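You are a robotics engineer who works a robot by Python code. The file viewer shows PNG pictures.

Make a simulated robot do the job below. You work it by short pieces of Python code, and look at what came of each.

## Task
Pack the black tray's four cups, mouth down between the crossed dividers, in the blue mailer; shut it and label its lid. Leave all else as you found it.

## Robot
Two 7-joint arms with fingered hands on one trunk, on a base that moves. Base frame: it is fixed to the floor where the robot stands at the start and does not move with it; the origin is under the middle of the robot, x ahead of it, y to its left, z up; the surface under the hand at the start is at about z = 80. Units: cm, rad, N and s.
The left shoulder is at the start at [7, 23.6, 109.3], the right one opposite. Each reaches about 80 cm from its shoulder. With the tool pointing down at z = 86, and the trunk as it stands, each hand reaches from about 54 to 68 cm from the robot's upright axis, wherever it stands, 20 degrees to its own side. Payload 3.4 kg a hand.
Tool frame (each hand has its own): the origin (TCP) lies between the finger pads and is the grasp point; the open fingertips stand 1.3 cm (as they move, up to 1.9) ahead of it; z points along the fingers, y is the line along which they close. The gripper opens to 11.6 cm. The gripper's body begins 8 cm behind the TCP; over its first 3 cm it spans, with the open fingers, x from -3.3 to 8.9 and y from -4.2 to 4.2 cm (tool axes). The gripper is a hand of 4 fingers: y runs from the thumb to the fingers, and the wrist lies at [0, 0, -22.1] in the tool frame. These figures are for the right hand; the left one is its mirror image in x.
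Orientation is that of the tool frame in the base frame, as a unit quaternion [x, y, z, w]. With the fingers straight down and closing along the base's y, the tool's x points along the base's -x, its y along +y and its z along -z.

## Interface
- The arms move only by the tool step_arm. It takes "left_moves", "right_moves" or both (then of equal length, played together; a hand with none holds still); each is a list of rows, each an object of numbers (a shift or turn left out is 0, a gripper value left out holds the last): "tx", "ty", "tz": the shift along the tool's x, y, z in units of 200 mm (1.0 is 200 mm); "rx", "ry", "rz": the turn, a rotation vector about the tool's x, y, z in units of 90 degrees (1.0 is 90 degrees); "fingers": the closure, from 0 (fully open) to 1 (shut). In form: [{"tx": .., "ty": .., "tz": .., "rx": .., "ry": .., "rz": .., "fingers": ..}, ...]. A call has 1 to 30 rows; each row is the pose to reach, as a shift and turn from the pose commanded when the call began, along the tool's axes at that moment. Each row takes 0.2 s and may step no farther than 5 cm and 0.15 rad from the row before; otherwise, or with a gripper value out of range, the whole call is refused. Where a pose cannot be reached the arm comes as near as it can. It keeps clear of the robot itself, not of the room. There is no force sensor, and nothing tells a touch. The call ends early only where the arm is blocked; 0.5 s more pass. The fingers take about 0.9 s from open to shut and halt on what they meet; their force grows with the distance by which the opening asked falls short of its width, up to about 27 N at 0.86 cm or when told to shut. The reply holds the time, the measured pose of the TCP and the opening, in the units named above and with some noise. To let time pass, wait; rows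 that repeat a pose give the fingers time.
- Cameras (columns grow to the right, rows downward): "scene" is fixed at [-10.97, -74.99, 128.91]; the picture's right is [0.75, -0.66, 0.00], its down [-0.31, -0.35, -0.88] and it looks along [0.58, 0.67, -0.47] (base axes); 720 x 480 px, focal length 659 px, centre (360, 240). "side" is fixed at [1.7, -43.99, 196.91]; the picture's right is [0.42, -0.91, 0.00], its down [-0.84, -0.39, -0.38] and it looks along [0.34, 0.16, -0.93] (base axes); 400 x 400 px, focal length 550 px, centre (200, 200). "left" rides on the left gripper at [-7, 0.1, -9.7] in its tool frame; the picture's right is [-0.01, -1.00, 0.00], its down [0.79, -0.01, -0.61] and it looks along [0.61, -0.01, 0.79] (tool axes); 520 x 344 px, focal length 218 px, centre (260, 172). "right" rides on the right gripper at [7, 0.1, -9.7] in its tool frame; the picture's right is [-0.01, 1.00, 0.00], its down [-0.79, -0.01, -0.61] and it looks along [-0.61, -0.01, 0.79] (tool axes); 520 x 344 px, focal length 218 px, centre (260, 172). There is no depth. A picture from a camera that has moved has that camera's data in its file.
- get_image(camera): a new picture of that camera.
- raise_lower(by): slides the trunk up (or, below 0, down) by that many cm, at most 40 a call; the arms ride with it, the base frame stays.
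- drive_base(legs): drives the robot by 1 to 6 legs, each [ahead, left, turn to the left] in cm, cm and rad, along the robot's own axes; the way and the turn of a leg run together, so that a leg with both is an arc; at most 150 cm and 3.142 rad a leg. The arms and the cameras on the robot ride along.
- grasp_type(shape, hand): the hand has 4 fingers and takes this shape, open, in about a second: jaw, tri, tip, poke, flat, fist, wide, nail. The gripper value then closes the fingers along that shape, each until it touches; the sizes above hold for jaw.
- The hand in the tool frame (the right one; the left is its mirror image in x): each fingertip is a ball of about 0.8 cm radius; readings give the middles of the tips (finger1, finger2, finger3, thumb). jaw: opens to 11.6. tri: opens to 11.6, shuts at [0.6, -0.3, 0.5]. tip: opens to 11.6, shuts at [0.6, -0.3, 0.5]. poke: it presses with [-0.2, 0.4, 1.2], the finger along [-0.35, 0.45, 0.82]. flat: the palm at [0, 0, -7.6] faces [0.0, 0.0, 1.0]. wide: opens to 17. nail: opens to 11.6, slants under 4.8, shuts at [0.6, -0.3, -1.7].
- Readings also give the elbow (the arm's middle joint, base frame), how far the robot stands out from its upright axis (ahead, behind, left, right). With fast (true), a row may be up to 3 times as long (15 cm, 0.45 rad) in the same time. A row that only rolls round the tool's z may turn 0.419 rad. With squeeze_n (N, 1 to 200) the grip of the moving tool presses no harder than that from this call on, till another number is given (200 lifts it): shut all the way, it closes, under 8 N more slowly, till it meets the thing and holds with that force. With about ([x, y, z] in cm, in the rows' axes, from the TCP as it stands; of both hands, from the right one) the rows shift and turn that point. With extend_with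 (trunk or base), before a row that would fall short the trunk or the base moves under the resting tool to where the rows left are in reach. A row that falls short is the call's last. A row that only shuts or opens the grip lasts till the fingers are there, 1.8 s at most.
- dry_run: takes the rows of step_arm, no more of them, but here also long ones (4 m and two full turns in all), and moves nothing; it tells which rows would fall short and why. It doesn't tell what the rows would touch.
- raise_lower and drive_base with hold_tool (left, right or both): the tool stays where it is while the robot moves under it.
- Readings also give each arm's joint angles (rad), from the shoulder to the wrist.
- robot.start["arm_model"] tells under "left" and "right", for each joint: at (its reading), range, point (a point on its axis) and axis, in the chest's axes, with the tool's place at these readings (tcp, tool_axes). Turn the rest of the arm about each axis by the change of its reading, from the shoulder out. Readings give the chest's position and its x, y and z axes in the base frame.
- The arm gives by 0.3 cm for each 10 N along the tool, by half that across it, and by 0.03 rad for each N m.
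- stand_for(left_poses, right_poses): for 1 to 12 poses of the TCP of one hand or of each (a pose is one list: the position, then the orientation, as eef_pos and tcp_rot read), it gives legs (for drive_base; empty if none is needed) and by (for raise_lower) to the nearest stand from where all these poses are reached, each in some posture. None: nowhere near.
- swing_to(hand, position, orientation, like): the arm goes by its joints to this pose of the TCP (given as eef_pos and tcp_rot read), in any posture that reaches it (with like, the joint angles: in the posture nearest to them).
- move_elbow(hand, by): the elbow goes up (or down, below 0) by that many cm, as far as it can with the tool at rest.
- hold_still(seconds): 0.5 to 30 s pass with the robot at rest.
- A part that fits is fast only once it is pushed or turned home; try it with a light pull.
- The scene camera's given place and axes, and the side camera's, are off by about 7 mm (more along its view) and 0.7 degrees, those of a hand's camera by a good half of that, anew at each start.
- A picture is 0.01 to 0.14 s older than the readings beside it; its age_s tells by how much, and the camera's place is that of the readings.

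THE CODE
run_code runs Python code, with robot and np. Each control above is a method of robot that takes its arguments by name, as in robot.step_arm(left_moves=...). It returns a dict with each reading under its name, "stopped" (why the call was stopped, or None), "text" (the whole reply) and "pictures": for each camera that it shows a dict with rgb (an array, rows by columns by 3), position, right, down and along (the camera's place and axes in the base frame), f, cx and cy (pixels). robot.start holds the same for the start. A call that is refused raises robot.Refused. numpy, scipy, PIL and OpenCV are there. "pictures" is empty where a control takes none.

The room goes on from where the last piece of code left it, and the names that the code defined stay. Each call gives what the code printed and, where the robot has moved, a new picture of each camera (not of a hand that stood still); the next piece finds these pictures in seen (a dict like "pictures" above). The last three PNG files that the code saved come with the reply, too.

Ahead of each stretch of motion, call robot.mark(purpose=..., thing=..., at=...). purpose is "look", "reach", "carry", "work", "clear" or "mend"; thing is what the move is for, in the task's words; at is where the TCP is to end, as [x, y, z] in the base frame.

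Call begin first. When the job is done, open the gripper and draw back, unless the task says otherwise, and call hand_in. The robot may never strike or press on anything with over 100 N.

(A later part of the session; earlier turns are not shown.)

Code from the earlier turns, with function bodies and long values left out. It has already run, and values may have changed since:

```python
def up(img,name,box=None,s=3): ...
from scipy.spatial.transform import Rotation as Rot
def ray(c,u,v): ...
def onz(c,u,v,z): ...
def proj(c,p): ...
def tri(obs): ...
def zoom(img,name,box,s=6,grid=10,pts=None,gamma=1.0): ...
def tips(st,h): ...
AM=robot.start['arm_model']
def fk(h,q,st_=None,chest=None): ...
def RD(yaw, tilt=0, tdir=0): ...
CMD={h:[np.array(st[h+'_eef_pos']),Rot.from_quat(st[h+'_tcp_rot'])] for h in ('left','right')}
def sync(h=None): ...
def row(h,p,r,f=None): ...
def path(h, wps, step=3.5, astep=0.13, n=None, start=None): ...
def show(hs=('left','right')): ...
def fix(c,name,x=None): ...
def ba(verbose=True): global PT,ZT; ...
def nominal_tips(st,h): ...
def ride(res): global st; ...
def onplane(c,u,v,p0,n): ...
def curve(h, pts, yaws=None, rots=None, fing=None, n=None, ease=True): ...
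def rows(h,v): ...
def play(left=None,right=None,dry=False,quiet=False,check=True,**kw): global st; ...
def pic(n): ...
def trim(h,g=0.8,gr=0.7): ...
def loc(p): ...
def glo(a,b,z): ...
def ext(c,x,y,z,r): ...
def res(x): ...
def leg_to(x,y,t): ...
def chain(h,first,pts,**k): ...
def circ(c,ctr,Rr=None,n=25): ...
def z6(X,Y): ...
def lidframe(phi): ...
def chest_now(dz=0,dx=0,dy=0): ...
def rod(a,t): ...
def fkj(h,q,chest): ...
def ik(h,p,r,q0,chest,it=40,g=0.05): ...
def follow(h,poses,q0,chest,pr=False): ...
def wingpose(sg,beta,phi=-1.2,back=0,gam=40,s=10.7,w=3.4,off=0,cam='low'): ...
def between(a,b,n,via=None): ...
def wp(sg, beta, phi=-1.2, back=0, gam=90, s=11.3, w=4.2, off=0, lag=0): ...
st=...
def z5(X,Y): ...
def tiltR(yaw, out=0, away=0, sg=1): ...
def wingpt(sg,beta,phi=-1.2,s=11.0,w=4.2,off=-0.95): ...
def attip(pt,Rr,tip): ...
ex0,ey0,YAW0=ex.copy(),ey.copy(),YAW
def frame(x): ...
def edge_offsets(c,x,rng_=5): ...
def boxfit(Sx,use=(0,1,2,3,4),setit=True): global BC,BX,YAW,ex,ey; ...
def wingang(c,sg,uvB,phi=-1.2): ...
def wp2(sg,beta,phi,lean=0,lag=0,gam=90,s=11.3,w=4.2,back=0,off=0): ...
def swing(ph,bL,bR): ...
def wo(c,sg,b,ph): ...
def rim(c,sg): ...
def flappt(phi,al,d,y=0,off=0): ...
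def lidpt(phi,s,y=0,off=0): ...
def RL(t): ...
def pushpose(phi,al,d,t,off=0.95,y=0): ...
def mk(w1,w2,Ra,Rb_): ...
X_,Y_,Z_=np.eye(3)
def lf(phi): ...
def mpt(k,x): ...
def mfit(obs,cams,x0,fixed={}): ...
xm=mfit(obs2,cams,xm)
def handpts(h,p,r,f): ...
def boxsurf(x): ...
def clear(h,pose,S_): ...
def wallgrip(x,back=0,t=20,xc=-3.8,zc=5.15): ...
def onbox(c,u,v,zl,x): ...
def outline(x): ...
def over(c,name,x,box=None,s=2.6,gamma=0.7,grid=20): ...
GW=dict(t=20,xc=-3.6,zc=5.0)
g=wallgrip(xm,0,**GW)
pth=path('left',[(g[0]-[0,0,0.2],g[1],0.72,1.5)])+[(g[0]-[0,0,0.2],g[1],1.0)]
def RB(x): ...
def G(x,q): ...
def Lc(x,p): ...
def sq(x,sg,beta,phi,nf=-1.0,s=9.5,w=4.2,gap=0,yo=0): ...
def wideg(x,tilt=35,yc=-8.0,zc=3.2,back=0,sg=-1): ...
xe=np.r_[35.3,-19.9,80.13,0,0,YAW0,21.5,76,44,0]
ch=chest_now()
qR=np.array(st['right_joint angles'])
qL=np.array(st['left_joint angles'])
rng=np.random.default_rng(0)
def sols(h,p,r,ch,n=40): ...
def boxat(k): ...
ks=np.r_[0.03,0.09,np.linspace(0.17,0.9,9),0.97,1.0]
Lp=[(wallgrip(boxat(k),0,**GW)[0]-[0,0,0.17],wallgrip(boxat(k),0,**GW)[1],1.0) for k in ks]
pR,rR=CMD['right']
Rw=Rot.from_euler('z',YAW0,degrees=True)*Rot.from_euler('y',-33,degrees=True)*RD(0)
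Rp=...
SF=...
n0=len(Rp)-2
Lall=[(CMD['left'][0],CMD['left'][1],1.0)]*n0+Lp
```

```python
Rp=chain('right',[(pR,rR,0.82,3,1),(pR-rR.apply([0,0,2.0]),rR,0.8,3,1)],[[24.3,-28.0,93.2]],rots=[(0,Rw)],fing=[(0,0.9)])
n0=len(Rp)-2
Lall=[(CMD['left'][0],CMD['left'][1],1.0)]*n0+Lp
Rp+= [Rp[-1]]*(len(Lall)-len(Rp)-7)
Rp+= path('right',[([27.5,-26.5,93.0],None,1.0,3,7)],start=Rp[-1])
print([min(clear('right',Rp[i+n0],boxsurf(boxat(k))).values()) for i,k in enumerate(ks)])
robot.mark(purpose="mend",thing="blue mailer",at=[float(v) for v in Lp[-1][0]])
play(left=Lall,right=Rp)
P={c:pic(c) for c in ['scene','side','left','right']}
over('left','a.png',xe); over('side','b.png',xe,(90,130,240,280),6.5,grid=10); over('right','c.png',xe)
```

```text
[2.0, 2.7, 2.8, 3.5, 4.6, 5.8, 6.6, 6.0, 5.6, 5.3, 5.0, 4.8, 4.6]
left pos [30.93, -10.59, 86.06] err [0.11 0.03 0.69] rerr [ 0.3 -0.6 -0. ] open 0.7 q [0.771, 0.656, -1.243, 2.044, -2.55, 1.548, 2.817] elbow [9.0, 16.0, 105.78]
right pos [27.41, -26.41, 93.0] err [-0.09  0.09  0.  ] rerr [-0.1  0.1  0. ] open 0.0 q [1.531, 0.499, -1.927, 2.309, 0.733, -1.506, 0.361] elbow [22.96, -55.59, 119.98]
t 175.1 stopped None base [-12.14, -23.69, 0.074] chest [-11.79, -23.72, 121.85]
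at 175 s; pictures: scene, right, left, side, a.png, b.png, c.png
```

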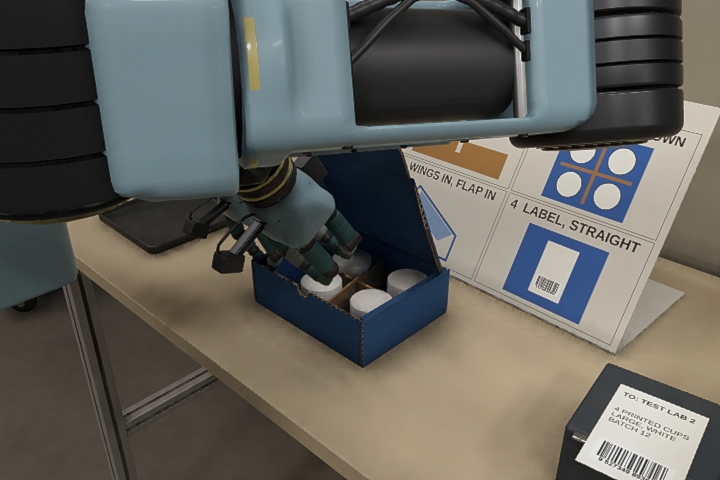

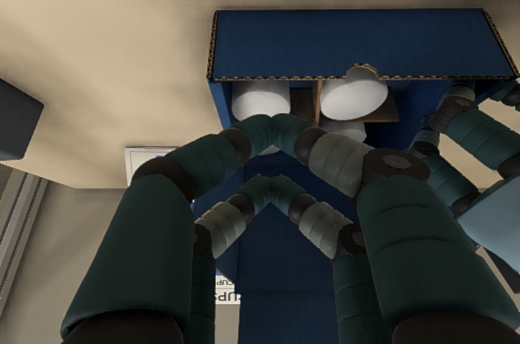

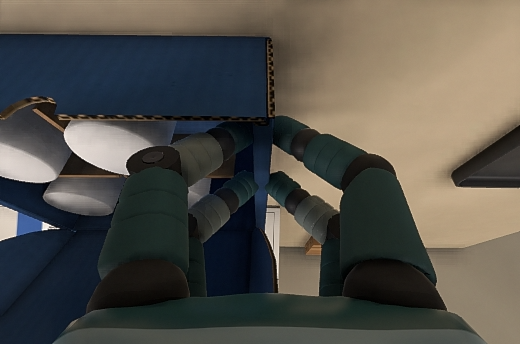

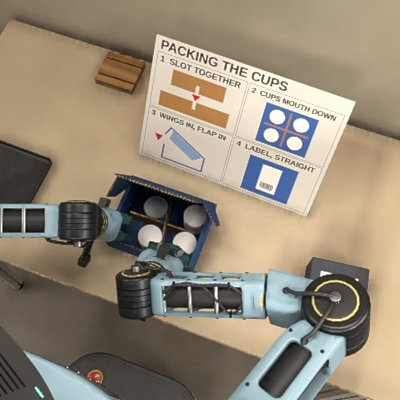

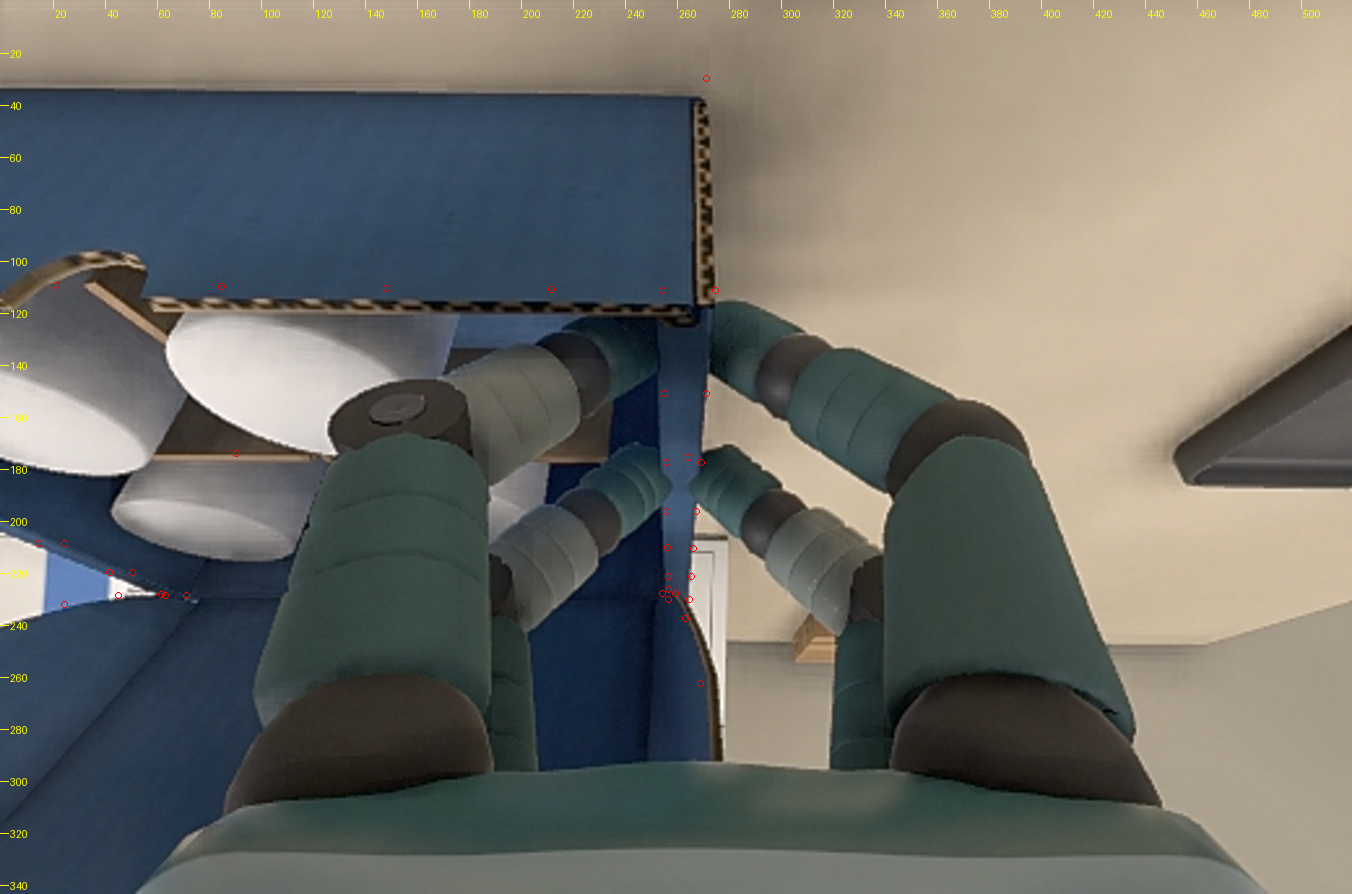

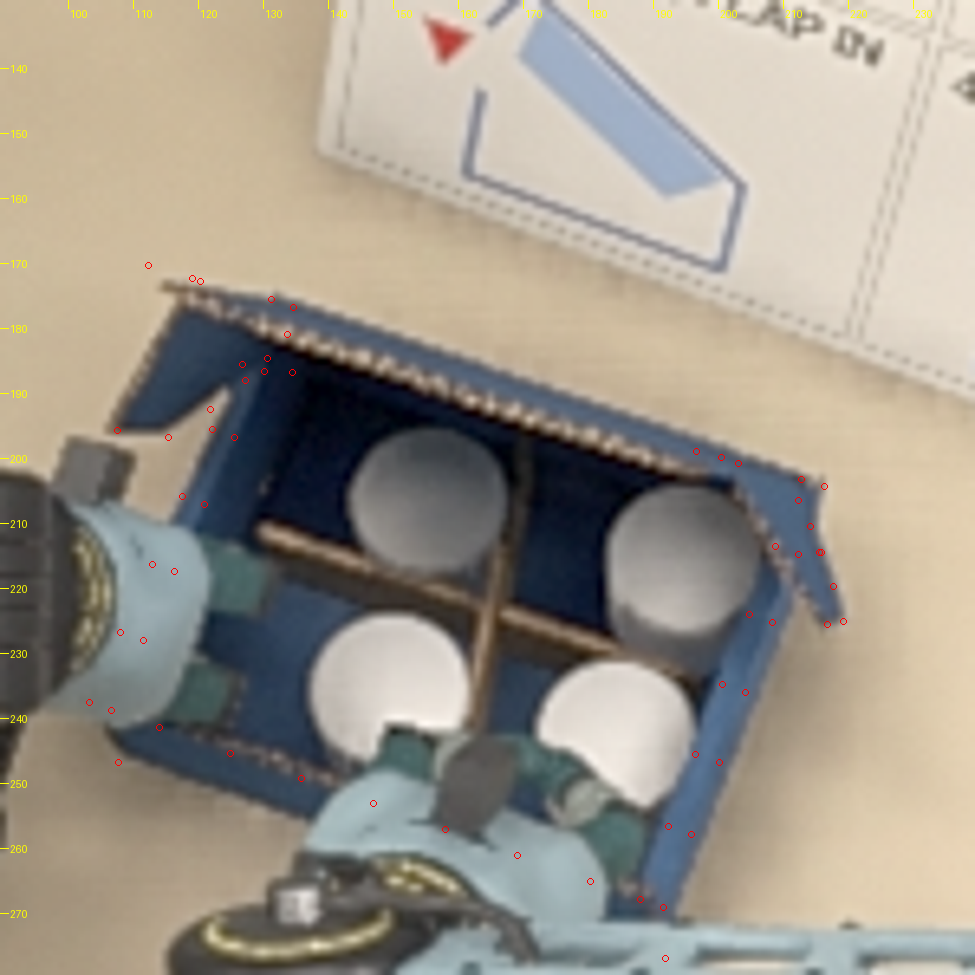

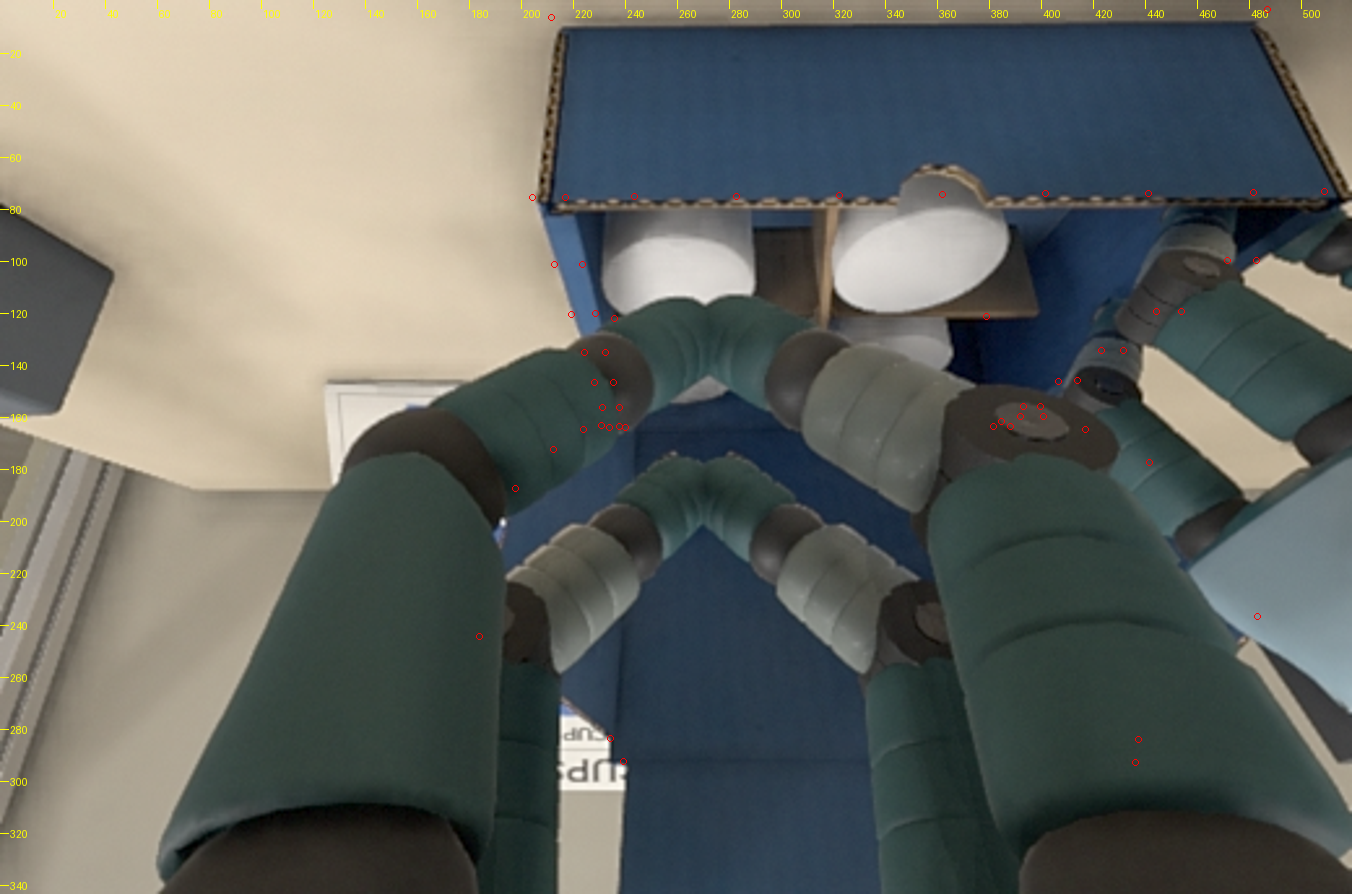

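```python
over('scene','a.png',xe,(230,130,480,380),4.6,gamma=0.55,grid=10)
print(st['text'])
r2=robot.get_image(camera='left'); print(r2['text'][:900])
```

```text
time_s: 175.1
left_eef_pos: [30.93, -10.59, 86.06]
left_tcp_rot: [0.983, 0.038, 0.179, -0.009]
left_opening: 0.7
left_shape: jaw
left_fingertips: [[-1.88, 1.04, 0.43], [1.89, 0.99, 0.34], [1.86, -0.89, 0.35], [-1.79, -0.83, 0.39]]
left_joint angles: [0.771, 0.656, -1.243, 2.044, -2.55, 1.548, 2.817]
left_elbow: [9.0, 16.0, 105.78]
right_eef_pos: [27.41, -26.41, 93.0]
right_tcp_rot: [-0.038, 0.958, 0.01, 0.283]
right_opening: 0.0
right_shape: jaw
right_fingertips: [[1.86, 0.48, 0.35], [-1.92, 0.46, 0.44], [-1.92, -0.42, 0.54], [1.89, -0.52, 0.44]]
right_joint angles: [1.531, 0.499, -1.927, 2.309, 0.733, -1.506, 0.361]
right_elbow: [22.96, -55.59, 119.98]
left joints allow a turn about the tool's z of: [6.283, -0.524]
right joints allow a turn about the tool's z of: [4.189, -4.014]
trunk travel left (down, up): [-72.5, 21.5]
robot x, y, heading: [-12.14, -23.69, 0.074]
stands out: [46.6, 26.3, 45.0, 41.0]
chest position: [-11.79, -23.72, 121.85]
chest axes: [[0.9976, 0.0699, -0.0017], [-0.0699, 0.9976, -0.0002], [0.0016, 0.0003, 1.0]]
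taken
at 175 s; pictures: a.png
```

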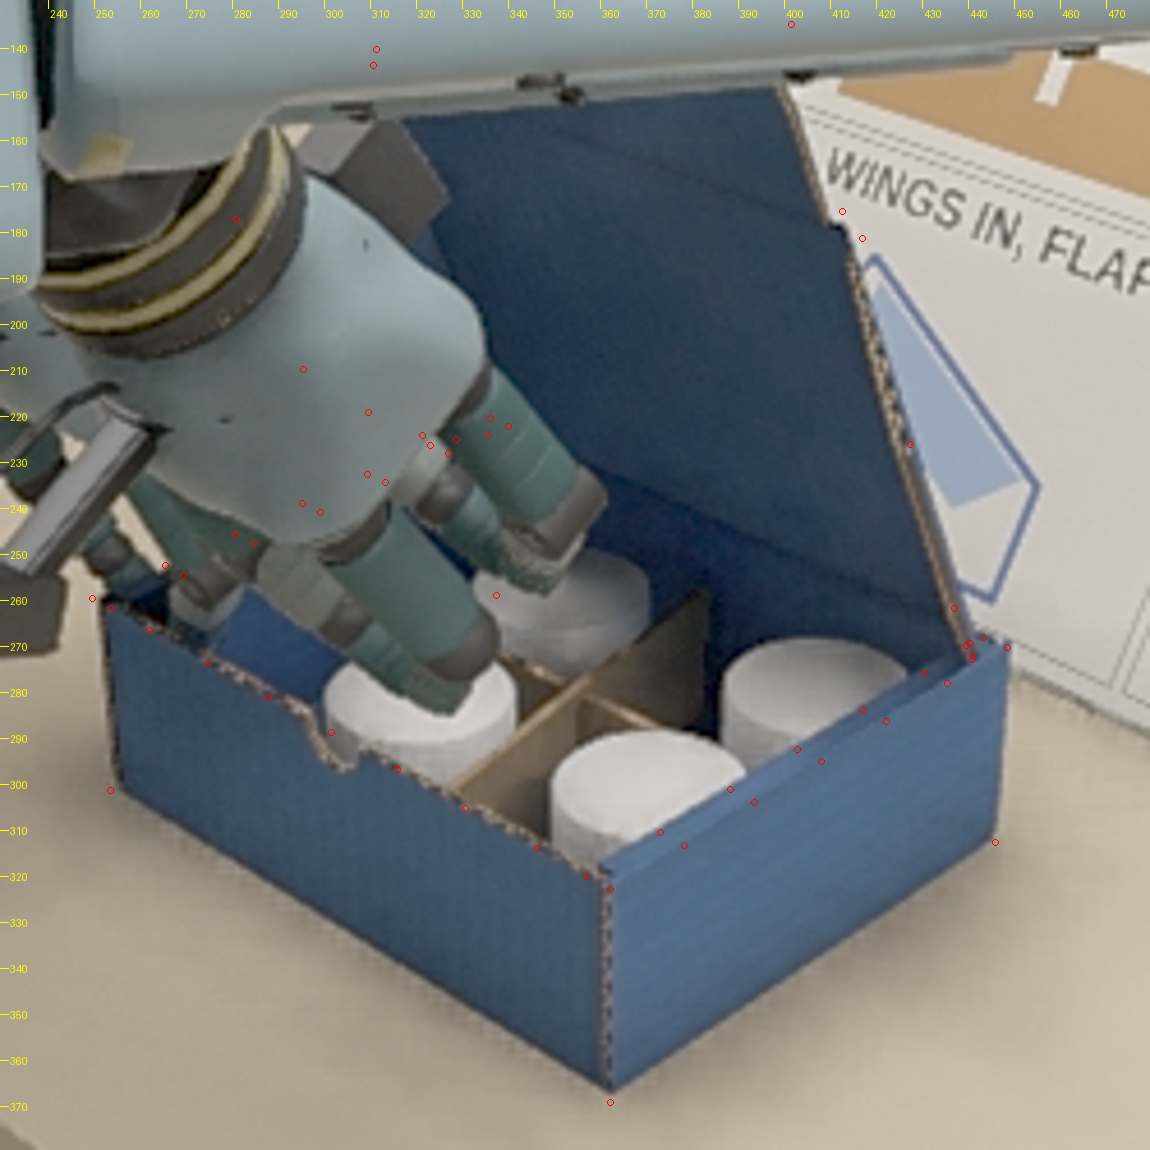

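```python
cams={c:fix(P[c],c) for c in P}
sc=lambda X,Y:(230+X/4.6,130+Y/4.6); hc=lambda X,Y:(X/2.6,Y/2.6); sd=lambda X,Y:(90+X/6.5,130+Y/6.5)
obs=[(('b',-7.75,-10,0),'scene',sc(612,1094)),(('b',7.75,-10,0),'scene',sc(997,836)),(('b',-7.75,10,0),'scene',sc(115,785)),(('b',-7.75,10,6.37),'scene',sc(101,598)),(('b',7.75,-10,6.37),'scene',sc(1008,642)),(('b',-7.75,-10,6.37),'scene',sc(610,878)),
(('f',0,-8.3),'scene',sc(828,222)),
(('b',-7.75,-10,6.37),'right',hc(539,203)),(('b',-7.75,-10,0),'right',hc(560,29)),(('b',-7.75,10,0),'right',hc(1268,23)),(('b',-7.75,10,6.37),'right',hc(1349,199)),(('f',0,-8.3),'right',hc(626,761)),
(('b',-7.75,10,0),'left',hc(707,97)),(('b',-7.75,10,6.37),'left',hc(714,308)),(('l',0,8.75),'left',hc(655,598)),(('l',0,-8.75),'left',hc(192,601)),
(('w',1,12.3,5.35),'side',sd(110,430)),(('w',-1,12.3,5.35),'side',sd(828,628)),(('b',-7.75,10,0),'side',sd(112,750))]
x1=mfit(obs,cams,xe)
print([G(x1,[a,b,0])[2].round(2) for a in(-7.75,7.75) for b in(-10,10)])
for nm,uv in dict(BL=sd(428,500),BR=sd(681,560),FL=sd(391,691),FR=sd(617,737)).items(): print(nm,onbox(cams['side'],*uv,5.16,x1))
for nm,uv in dict(BL=sc(561,594),BR=sc(815,688),FL=sc(420,703),FR=sc(651,787)).items(): print(nm,onbox(cams['scene'],*uv,5.16,x1))
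for nm,uv in dict(x=sd(493,609),Lend=sd(262,532),Bend=sd(527,425),Rend=sd(690,675)).items(): print(nm,onbox(cams['side'],*uv,4.3,x1))
for nm,uv in dict(x=sc(570,688),Bend=sc(708,593)).items(): print(nm,onbox(cams['scene'],*uv,4.3,x1))
for nm,uv in dict(x=hc(826,318),Lend=hc(1038,315)).items(): print(nm,onbox(cams['right'],*uv,4.3,x1))
for nm,uv in dict(Lend=hc(609,461),Fend=hc(88,284)).items(): print(nm,onbox(cams['left'],*uv,4.3,x1))
for nm,uv in dict(FRr=hc(603,275),FRl=hc(755,280),wall=hc(592,280),wallo=hc(560,280)).items(): print(nm,onbox(cams['right'],*uv,5.16 if 'F' in nm else 6.37,x1))
```

```text
x [ 35.5 -19.9  80.2  -0.4   0.    3.9  23.9  73.4  40.9   0. ]
[(8, [-2.0, -1.0]), (9, [-3.0, -0.0]), (13, [3.0, -1.0]), (15, [2.0, -0.0])]
[np.float64(80.3), np.float64(80.18), np.float64(80.29), np.float64(80.17)]
BL [2.84 2.52 5.16]
BR [ 3.82 -6.24  5.16]
FL [-3.87  1.07  5.16]
FR [-2.73 -6.49  5.16]
BL [2.59 2.13 5.16]
BR [ 3.74 -6.47  5.16]
FL [-4.18  0.67  5.16]
FR [-2.83 -6.63  5.16]
x [ 0.26 -0.84  4.3 ]
Lend [0.08 7.53 4.3 ]
Bend [6.88 0.59 4.3 ]
Rend [ 0.4  -7.86  4.3 ]
x [ 0.13 -0.69  4.3 ]
Bend [6.65 0.16 4.3 ]
x [ 0.63 -0.62  4.3 ]
Lend [0.48 7.73 4.3 ]
Lend [0.49 7.43 4.3 ]
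Fend [-6.16 -2.21  4.3 ]
FRr [-3.34 -8.97  5.16]
FRl [-3.04 -3.97  5.16]
wall [-4.74 -9.07  6.37]
wallo [ -4.75 -10.02   6.37]
at 175 s; pictures: none, as the robot has not moved
```

```python
xb=np.r_[35.5,-19.9,80.13,0,0,3.9,23.5,74,42,0]
SF=boxsurf(xb)
def dragpose(x,a,b,z,tilt=35,lean=0,yaw=0):
    r=RB(x)*Rot.from_euler('x',lean,degrees=True)*Rot.from_euler('y',-tilt,degrees=True)*RD(yaw)
    return G(x,[a,b,z])-r.apply([1.88,0,0.4]),r
def hh(l,r):
    c1,r1=handpts('left',*l); c2,r2=handpts('right',*r); return (np.linalg.norm(c1[:,None]-c2[None],axis=2)-r1[:,None]-r2[None]).min().round(1)
Lnow=(np.array(st['left_eef_pos']),CMD['left'][1],0.94)
for a,b,t in [(2.7,-6.7,33),(2.7,-6.7,38),(2.4,-6.7,35),(2.7,-3,35),(-2.8,-6.8,30),(-2.8,-3,30),(-2.8,-3,20)]:
    for z in (5.8,7.0):
        d=dragpose(xb,a,b,z,t)+(1.0,); print(a,b,t,z,clear('right',d,SF),hh(Lnow,d))
```

```text
2.7 -6.7 33 5.8 {'lid': -0.2, 'flap': 0.1, 'Lw': 10.7, 'Rw': -0.7, 'front': 4.3, 'back': 1.4, 'Lwall': 11.5, 'Rwall': 0.2} 6.2
2.7 -6.7 33 7.0 {'lid': -0.5, 'flap': -0.4, 'Lw': 10.6, 'Rw': -1.1, 'front': 5.5, 'back': 2.3, 'Lwall': 11.9, 'Rwall': 1.0} 6.2
2.7 -6.7 38 5.8 {'lid': 0.3, 'flap': 1.2, 'Lw': 10.7, 'Rw': -0.6, 'front': 3.4, 'back': 1.7, 'Lwall': 11.5, 'Rwall': 0.2} 6.0
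2.7 -6.7 38 7.0 {'lid': -0.2, 'flap': 0.5, 'Lw': 10.7, 'Rw': -0.8, 'front': 4.6, 'back': 2.6, 'Lwall': 11.8, 'Rwall': 0.9} 5.9
2.4 -6.7 35 5.8 {'lid': 0.5, 'flap': 0.8, 'Lw': 10.7, 'Rw': -0.6, 'front': 4.0, 'back': 1.7, 'Lwall': 11.5, 'Rwall': 0.2} 6.1
2.4 -6.7 35 7.0 {'lid': 0.0, 'flap': 0.3, 'Lw': 10.7, 'Rw': -0.8, 'front': 5.1, 'back': 2.6, 'Lwall': 11.9, 'Rwall': 0.9} 6.0
2.7 -3 35 5.8 {'lid': 0.2, 'flap': 0.6, 'Lw': 7.1, 'Rw': 1.6, 'front': 3.9, 'back': 1.5, 'Lwall': 8.0, 'Rwall': 2.9} 2.5
2.7 -3 35 7.0 {'lid': -0.3, 'flap': 0.1, 'Lw': 7.0, 'Rw': 1.3, 'front': 5.1, 'back': 2.4, 'Lwall': 8.5, 'Rwall': 3.7} 2.4
-2.8 -6.8 30 5.8 {'lid': 4.2, 'flap': 4.2, 'Lw': 12.0, 'Rw': 2.5, 'front': 2.7, 'back': 6.4, 'Lwall': 11.7, 'Rwall': 0.1} 6.0
-2.8 -6.8 30 7.0 {'lid': 3.9, 'flap': 3.7, 'Lw': 11.9, 'Rw': 2.1, 'front': 3.4, 'back': 6.7, 'Lwall': 12.1, 'Rwall': 0.9} 6.0
-2.8 -3 30 5.8 {'lid': 4.2, 'flap': 4.2, 'Lw': 8.3, 'Rw': 5.0, 'front': 2.7, 'back': 6.4, 'Lwall': 8.1, 'Rwall': 3.0} 2.2
-2.8 -3 30 7.0 {'lid': 3.8, 'flap': 3.7, 'Lw': 8.2, 'Rw': 4.7, 'front': 3.4, 'back': 6.7, 'Lwall': 8.6, 'Rwall': 3.8} 2.2
-2.8 -3 20 5.8 {'lid': 2.4, 'flap': 2.3, 'Lw': 8.1, 'Rw': 4.4, 'front': 3.2, 'back': 6.0, 'Lwall': 8.2, 'Rwall': 3.2} 2.5
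-2.8 -3 20 7.0 {'lid': 1.9, 'flap': 1.8, 'Lw': 8.0, 'Rw': 4.0, 'front': 3.7, 'back': 6.2, 'Lwall': 8.8, 'Rwall': 3.9} 2.6
at 175 s; pictures: none, as the robot has not moved
```

```python
out=[]
for t in (38,42,46):
  for ln in (0,-6,-12):
    for yw in (0,-12,-24,12):
      for a in (2.4,2.8):
        cs=[]
        for b,z in((-6.6,5.8),(-6.6,6.7),(-3,5.8)):
            d=dragpose(xb,a,b,z,t,ln,yw)+(1.0,); c=clear('right',d,SF); cs.append(c)
        m={k:min(c[k] for c in cs) for k in cs[0]}
        bl=np.array([Lc(xb,d[0]+d[1].apply([1.88,s_*0.5,0.4])) for s_ in(-1,1)])
        out.append((min(m['lid'],m['flap'],m['Rw'],m['Rwall']+0.3,m['front']),t,ln,yw,a,m['lid'],m['Rw'],m['Rwall'],m['front'],hh(Lnow,d),(bl[1]-bl[0]).round(2)))
out.sort(key=lambda o:-o[0])
for o in out[:14]: print(o)
```

```text
(0.3, 46, -6, 0, 2.4, 0.3, 0.3, 0.4, 2.3, np.float64(1.1), array([ 0.  ,  0.99, -0.1 ]))
(0.3, 46, -6, -12, 2.4, 0.3, 0.4, 0.1, 2.2, np.float64(1.5), array([0.14, 0.99, 0.05]))
(0.3, 46, -6, -24, 2.4, 0.3, 0.5, -0.0, 2.2, np.float64(1.9), array([0.28, 0.94, 0.2 ]))
(0.3, 46, -6, 12, 2.4, 0.3, 0.5, 0.5, 2.4, np.float64(0.8), array([-0.14,  0.96, -0.25]))
(0.3, 46, -12, 0, 2.4, 0.3, 0.7, 0.5, 2.2, np.float64(-0.4), array([ 0.  ,  0.98, -0.21]))
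(0.3, 46, -12, -12, 2.4, 0.3, 0.7, 0.4, 2.0, np.float64(-0.1), array([ 0.14,  0.99, -0.06]))
(0.3, 46, -12, -24, 2.4, 0.3, 0.6, 0.2, 1.9, np.float64(0.3), array([0.28, 0.95, 0.1 ]))
(0.3, 46, -12, 12, 2.4, 0.3, 0.9, 0.7, 2.4, np.float64(-0.7), array([-0.14,  0.93, -0.35]))
(0.2, 42, -6, -24, 2.4, 0.2, 0.4, 0.1, 2.8, np.float64(1.4), array([0.3 , 0.94, 0.18]))
(0.2, 42, -12, 0, 2.4, 0.2, 0.4, 0.5, 2.8, np.float64(-1.0), array([ 0.  ,  0.98, -0.21]))
(0.2, 42, -12, -12, 2.4, 0.2, 0.4, 0.5, 2.6, np.float64(-0.7), array([ 0.15,  0.99, -0.07]))
(0.2, 42, -12, -24, 2.4, 0.2, 0.5, 0.3, 2.5, np.float64(-0.3), array([0.3 , 0.95, 0.08]))
(0.2, 42, -12, 12, 2.4, 0.2, 0.6, 0.7, 3.0, np.float64(-1.3), array([-0.15,  0.93, -0.34]))
(0.1, 38, -12, 0, 2.4, 0.1, 0.1, 0.6, 3.4, np.float64(-1.3), array([ 0.  ,  0.98, -0.21]))
at 175 s; pictures: none, as the robot has not moved
```

```python
def drag2(x,a,b,z,tilt=45,lean=0):
    # (a,b,z): middle of the two lower fingertips
    r=RB(x)*Rot.from_euler('x',lean,degrees=True)*Rot.from_euler('y',-tilt,degrees=True)*RD(90)
    return G(x,[a,b,z])-r.apply([0,0.48,0.43]),r,1.0
cups0=np.array([[2.7,2.3],[3.78,-6.4],[-4.0,0.9],[-2.8,-6.55]])
def cupclear(h,d,cups,x):
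    c,rad=handpts(h,*d); c=Lc(x,c); o=[]
    for q in cups:
        dr=np.maximum(np.linalg.norm(c[:,:2]-q,axis=1)-2.53,0); dz=np.maximum(c[:,2]-5.16,0); o.append(round(float((np.hypot(dr,dz)-rad).min()),1))
    return o
for a,b,t in [(3.3,-5.8,45),(3.3,-5.8,41),(3.1,-5.7,43),(3.1,-2.0,43),(-2.9,-5.9,22),(-2.9,-2.1,22),(-2.9,-5.9,28)]:
    for z in (5.8,6.6):
        d=drag2(xb,a,b,z,t); print(a,b,t,z,clear('right',d,SF),hh(Lnow,d),cupclear('right',d,cups0,xb))
```

```text
3.3 -5.8 45 5.8 {'lid': 0.9, 'flap': 4.3, 'Lw': 11.3, 'Rw': 1.1, 'front': 3.4, 'back': 2.5, 'Lwall': 12.0, 'Rwall': 0.4} 5.6 [2.9, -0.5, 1.9, 0.3]
3.3 -5.8 45 6.6 {'lid': 0.6, 'flap': 3.6, 'Lw': 11.2, 'Rw': 0.8, 'front': 3.9, 'back': 2.7, 'Lwall': 12.0, 'Rwall': 0.7} 5.4 [3.0, 0.3, 2.4, 1.0]
3.3 -5.8 41 5.8 {'lid': 0.4, 'flap': 3.4, 'Lw': 11.1, 'Rw': 0.8, 'front': 3.9, 'back': 2.5, 'Lwall': 12.0, 'Rwall': 0.5} 5.3 [2.9, -0.4, 2.1, 0.5]
3.3 -5.8 41 6.6 {'lid': 0.1, 'flap': 3.0, 'Lw': 11.0, 'Rw': 0.5, 'front': 4.3, 'back': 2.6, 'Lwall': 12.1, 'Rwall': 0.7} 5.2 [3.0, 0.4, 2.7, 1.2]
3.1 -5.7 43 5.8 {'lid': 0.8, 'flap': 4.0, 'Lw': 11.2, 'Rw': 1.1, 'front': 3.5, 'back': 2.7, 'Lwall': 11.9, 'Rwall': 0.6} 5.4 [2.7, -0.4, 1.9, 0.3]
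3.1 -5.7 43 6.6 {'lid': 0.5, 'flap': 3.4, 'Lw': 11.1, 'Rw': 0.9, 'front': 3.9, 'back': 2.9, 'Lwall': 11.9, 'Rwall': 0.8} 5.2 [2.9, 0.4, 2.4, 1.0]
3.1 -2.0 43 5.8 {'lid': 0.8, 'flap': 4.0, 'Lw': 7.6, 'Rw': 3.4, 'front': 3.5, 'back': 2.7, 'Lwall': 8.2, 'Rwall': 4.2} 1.8 [-0.4, -0.4, 0.5, 0.5]
3.1 -2.0 43 6.6 {'lid': 0.5, 'flap': 3.4, 'Lw': 7.5, 'Rw': 3.2, 'front': 3.9, 'back': 2.9, 'Lwall': 8.3, 'Rwall': 4.4} 1.6 [0.4, 0.4, 1.3, 1.3]
-2.9 -5.9 22 5.8 {'lid': 4.3, 'flap': 4.8, 'Lw': 12.0, 'Rw': 3.6, 'front': 1.0, 'back': 8.2, 'Lwall': 12.3, 'Rwall': 0.6} 5.0 [4.4, 2.5, 1.6, -0.3]
-2.9 -5.9 22 6.6 {'lid': 4.0, 'flap': 4.5, 'Lw': 12.0, 'Rw': 3.3, 'front': 1.7, 'back': 8.4, 'Lwall': 12.4, 'Rwall': 0.7} 5.1 [4.6, 2.8, 1.9, 0.5]
-2.9 -2.1 22 5.8 {'lid': 4.4, 'flap': 4.8, 'Lw': 8.5, 'Rw': 5.1, 'front': 1.0, 'back': 8.2, 'Lwall': 8.5, 'Rwall': 4.3} 1.2 [1.9, 2.8, -0.3, -0.3]
-2.9 -2.1 22 6.6 {'lid': 4.0, 'flap': 4.5, 'Lw': 8.5, 'Rw': 5.2, 'front': 1.7, 'back': 8.4, 'Lwall': 8.6, 'Rwall': 4.4} 1.3 [2.3, 3.1, 0.5, 0.5]
-2.9 -5.9 28 5.8 {'lid': 4.9, 'flap': 6.0, 'Lw': 12.3, 'Rw': 3.9, 'front': 0.5, 'back': 8.5, 'Lwall': 12.2, 'Rwall': 0.6} 5.1 [4.5, 2.6, 1.6, -0.4]
-2.9 -5.9 28 6.6 {'lid': 4.6, 'flap': 5.6, 'Lw': 12.4, 'Rw': 3.7, 'front': 1.2, 'back': 8.5, 'Lwall': 12.3, 'Rwall': 0.7} 5.1 [4.7, 2.9, 1.9, 0.4]
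at 175 s; pictures: none, as the robot has not moved
```

```python
d0=drag2(xb,3.35,-6.0,5.78,44); d1=drag2(xb,2.7,-5.9,6.75,44); d2=drag2(xb,-2.0,-5.7,9.0,42)
Rp=curve('right',[d2[0],d1[0]],rots=[(0,d2[1]),(1,d1[1])])
for x_ in Rp:
    c=clear('right',x_,SF); print(Lc(xb,x_[0]).round(1),min(c.values()),min(c,key=c.get),hh(Lnow,x_),min(cupclear('right',x_,cups0,xb)))
print(follow('right',Rp,np.array(st['right_joint angles']),chest_now())[:3])
Lq=[(CMD['left'][0]+[0,0,0.35],CMD['left'][1],1.0)]
play(left=Lq,right=Rp,dry=True)
```

```text
[-8.2 -6.  12.7] 4.4 front 6.2 6.6
[-7.6 -6.  12.5] 3.9 front 5.9 6.1
[-7.1 -5.9 12.2] 3.5 front 5.8 5.5
[-6.6 -5.9 11.9] 3.2 front 5.7 5.0
[-6.1 -5.8 11.7] 2.9 front 5.6 4.6
[-5.5 -5.8 11.4] 2.7 front 5.6 4.1
[-5.  -5.8 11.2] 2.7 front 5.8 3.8
[-4.5 -5.7 10.9] 2.8 front 5.8 3.5
[-4.  -5.7 10.6] 2.8 front 5.7 3.3
[-3.4 -5.7 10.4] 2.6 Rwall 5.6 3.1
[-2.9 -5.7 10.1] 2.4 Rwall 5.6 3.0
[-2.4 -5.7  9.9] 2.2 Rwall 5.6 2.9
[-1.6 -5.7  9.5] 2.0 Rwall 5.6 2.6
[ 1.4 -5.8  8. ] 0.9 Rwall 5.3 1.2
[ 2.7 -5.9  7.4] 0.6 Rwall 5.4 0.5
(np.float64(0.22), np.int64(4), np.float64(0.0))
every row is in reach
left fingertips at the last pose, as now bent (base frame): [[29.2, -11.7, 84.7], [32.7, -11.4, 86.0], [32.6, -9.5, 86.0], [29.1, -9.8, 84.7]]
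right fingertips at the last pose, as now bent (base frame): [[38.7, -27.5, 86.9], [38.5, -23.7, 86.8], [39.2, -23.7, 87.5], [39.4, -27.5, 87.6]]
at 175 s; pictures: scene, side
```

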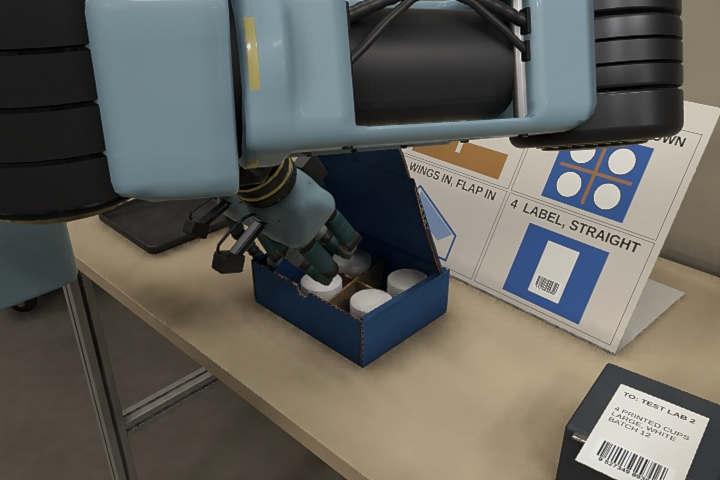

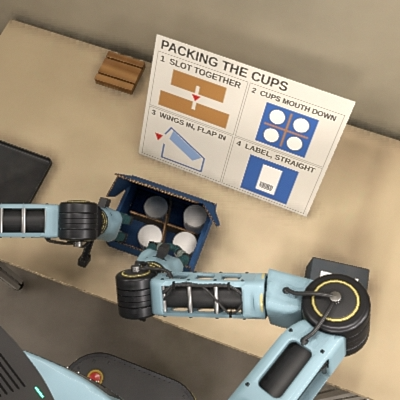

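```python
d1=drag2(xb,2.9,-5.9,6.75,44)
Rp=curve('right',[d2[0],d1[0]],rots=[(0,d2[1]),(1,d1[1])])
Rp.insert(-2,path('right',[(Rp[-2][0],Rp[-2][1],1.0,3,2)],start=Rp[-3])[0])
robot.mark(purpose="mend",thing="back right cup",at=[float(v) for v in d0[0]])
play(left=Lq,right=Rp)
P={c:pic(c) for c in ['scene','side','left','right']}
def circ(x,q,z=5.16,r=2.53): return [G(x,[q[0]+r*np.cos(a),q[1]+r*np.sin(a),z]) for a in np.linspace(0,2*np.pi,12,endpoint=False)]
def over2(c,name,x,cups,box=None,s=2.6,gamma=0.7,grid=20,extra=[]):
    cc=fix(P[c],c); h_,w_=P[c]['rgb'].shape[:2]
    pts=np.vstack([outline(x)]+[circ(x,q) for q in cups]+[np.array(e).reshape(-1,3) for e in extra]); pts=pts[(pts-cc['position'])@cc['along']>1]
    zoom(P[c],name,box or (0,0,w_,h_),s,grid,pts=proj(cc,pts),gamma=gamma)
over2('right','a.png',xb,cups0); over2('scene','b.png',xb,cups0,(230,130,480,380),4.2,0.55,10)
print(Lc(xb,tips(st,'right')).round(2))
```

```text
left pos [30.8, -10.62, 86.11] err [-0.02  0.    0.39] rerr [-0.1 -0.5 -0.1] open 0.7 q [0.77, 0.66, -1.239, 2.053, -2.548, 1.553, 2.822] elbow [9.22, 16.2, 105.75]
right pos [38.86, -25.54, 87.6] err [0.02 0.05 0.08] rerr [-0.   0.1  0. ] open 0.0 q [1.635, 0.311, -2.234, 1.916, 0.545, -1.185, -1.065] elbow [23.66, -51.33, 121.93]
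t 179.0 stopped None base [-12.15, -23.69, 0.074] chest [-11.63, -23.66, 121.8]
[[ 2.87 -7.72  6.89]
 [ 2.94 -3.94  6.83]
 [ 3.64 -3.94  7.37]
 [ 3.65 -7.75  7.51]]
at 179 s; pictures: scene, right, side, a.png, b.png
```

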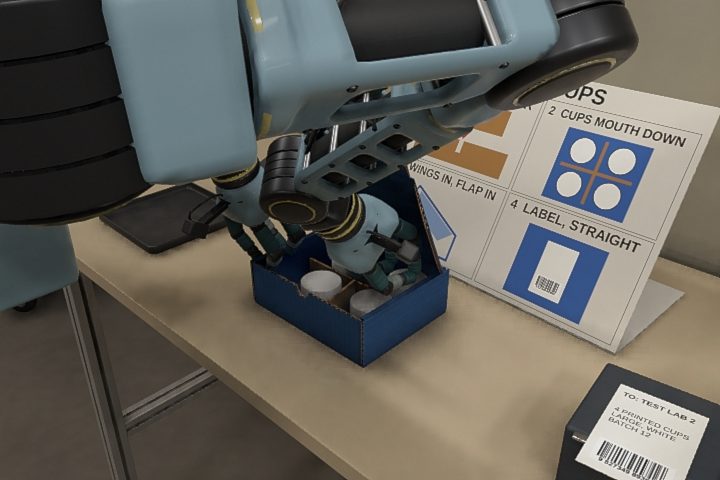

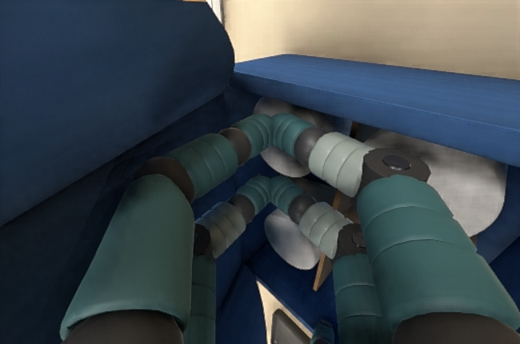

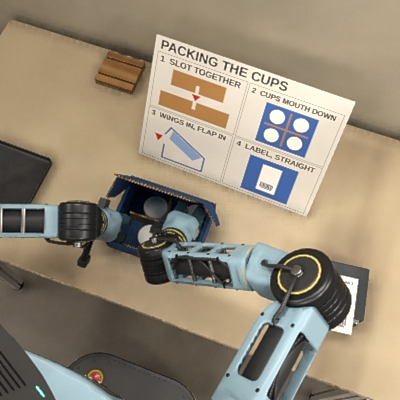

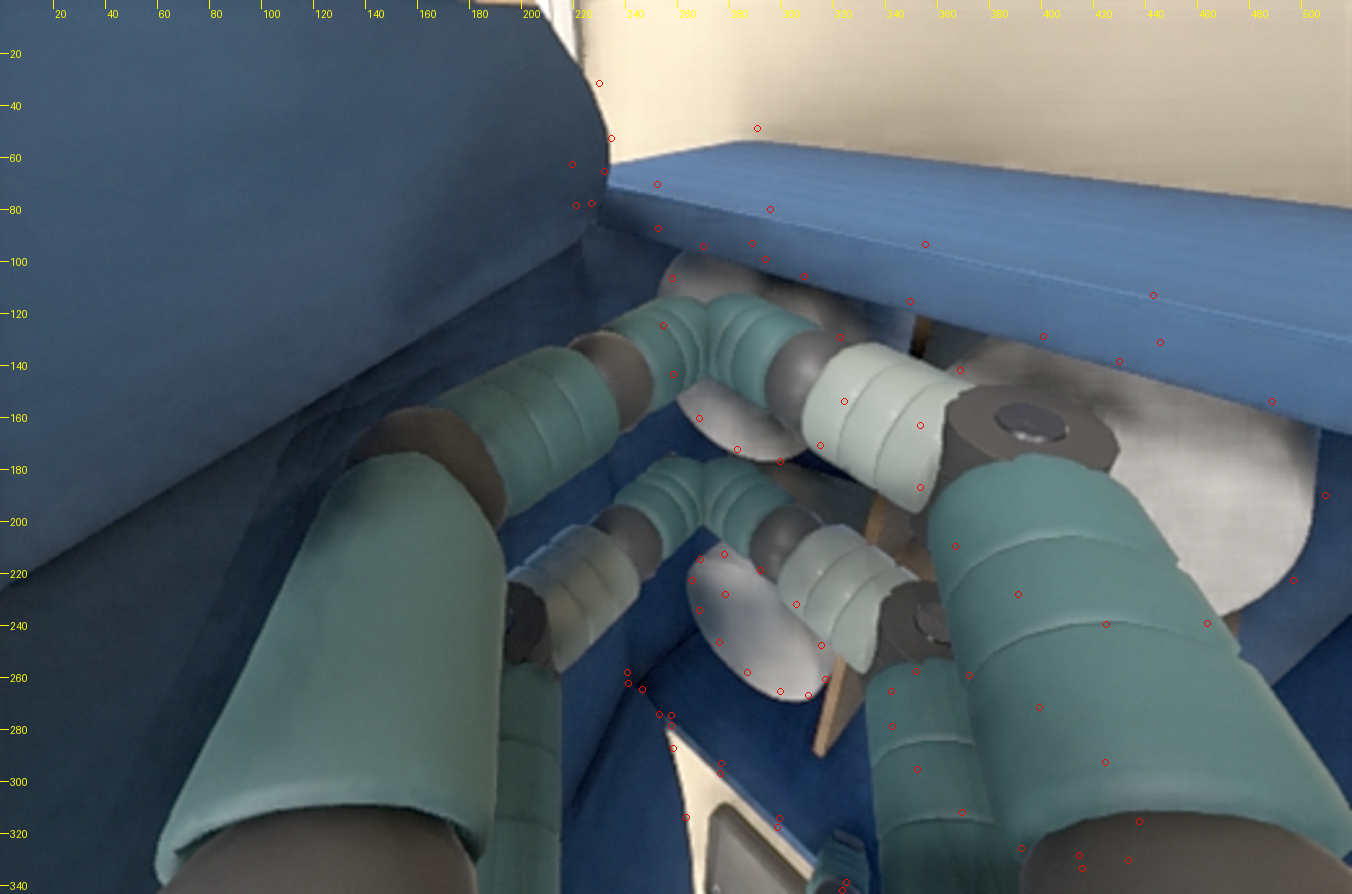

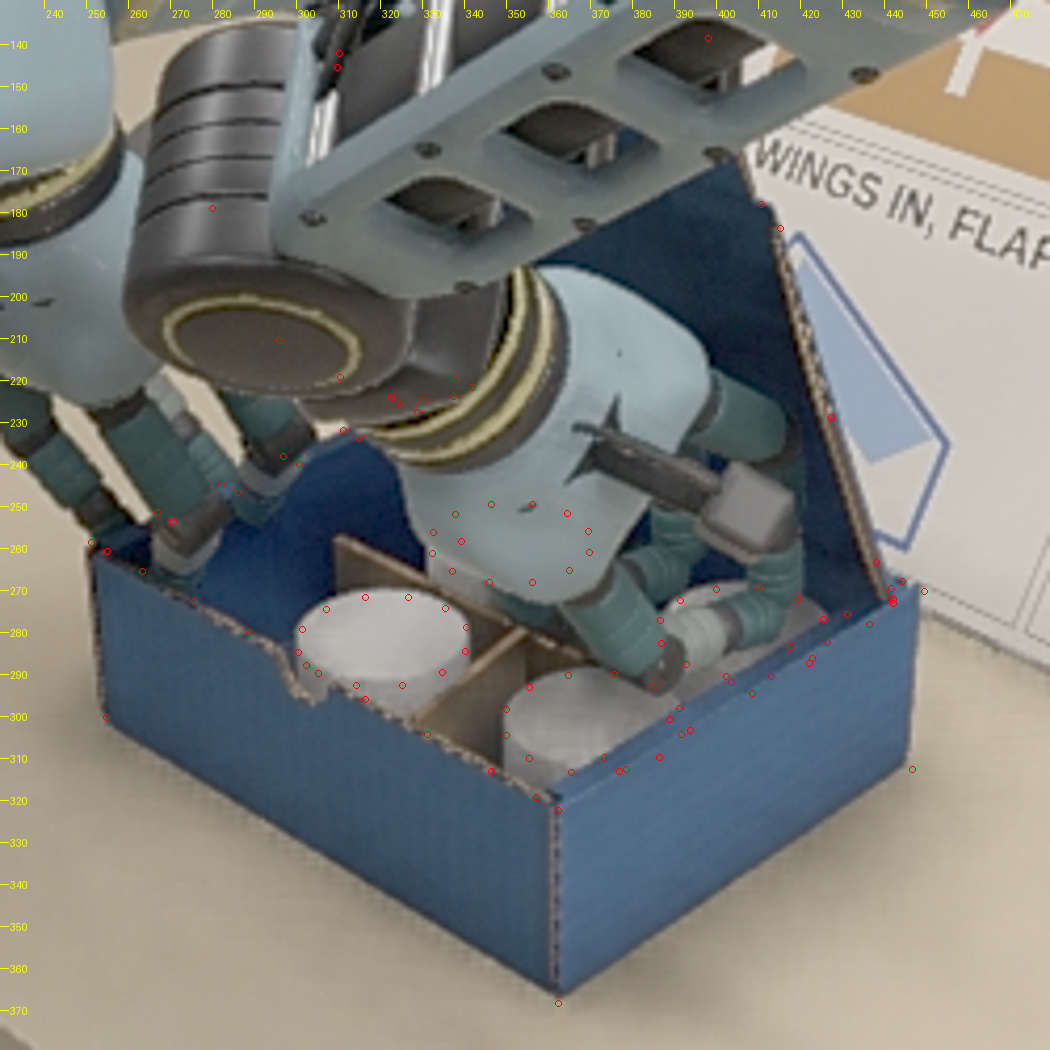

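```python
dA=drag2(xb,3.35,-6.0,5.72,44); dB=drag2(xb,3.35,-4.7,5.72,44)
robot.mark(purpose="mend",thing="back right cup",at=[float(v) for v in drag2(xb,3.35,-2.2,5.72,44)[0]])
play(right=path('right',[dA+(0.6,),dA+(1,1),dB+(0.7,)]))
P={c:pic(c) for c in ['scene','side','left','right']}
cups=cups0.copy(); cups[1]=[3.78,-5.15]
over2('right','a.png',xb,cups); over2('scene','b.png',xb,cups,(230,130,480,380),4.2,0.55,10)
print(Lc(xb,tips(st,'right')).round(2))
```

```text
right pos [39.24, -24.35, 86.74] err [0.03 0.01 0.25] rerr [-0.4 -0.   0.1] open 0.0 q [1.602, 0.264, -2.225, 1.852, 0.548, -1.178, -1.072] elbow [24.25, -49.58, 121.0]
t 180.5 stopped None base [-12.14, -23.69, 0.074] chest [-11.54, -23.67, 121.7]
[[ 3.43 -6.5   6.05]
 [ 3.32 -2.8   5.98]
 [ 4.1  -2.77  6.5 ]
 [ 4.11 -6.58  6.67]]
at 180 s; pictures: scene, right, side, a.png, b.png
```

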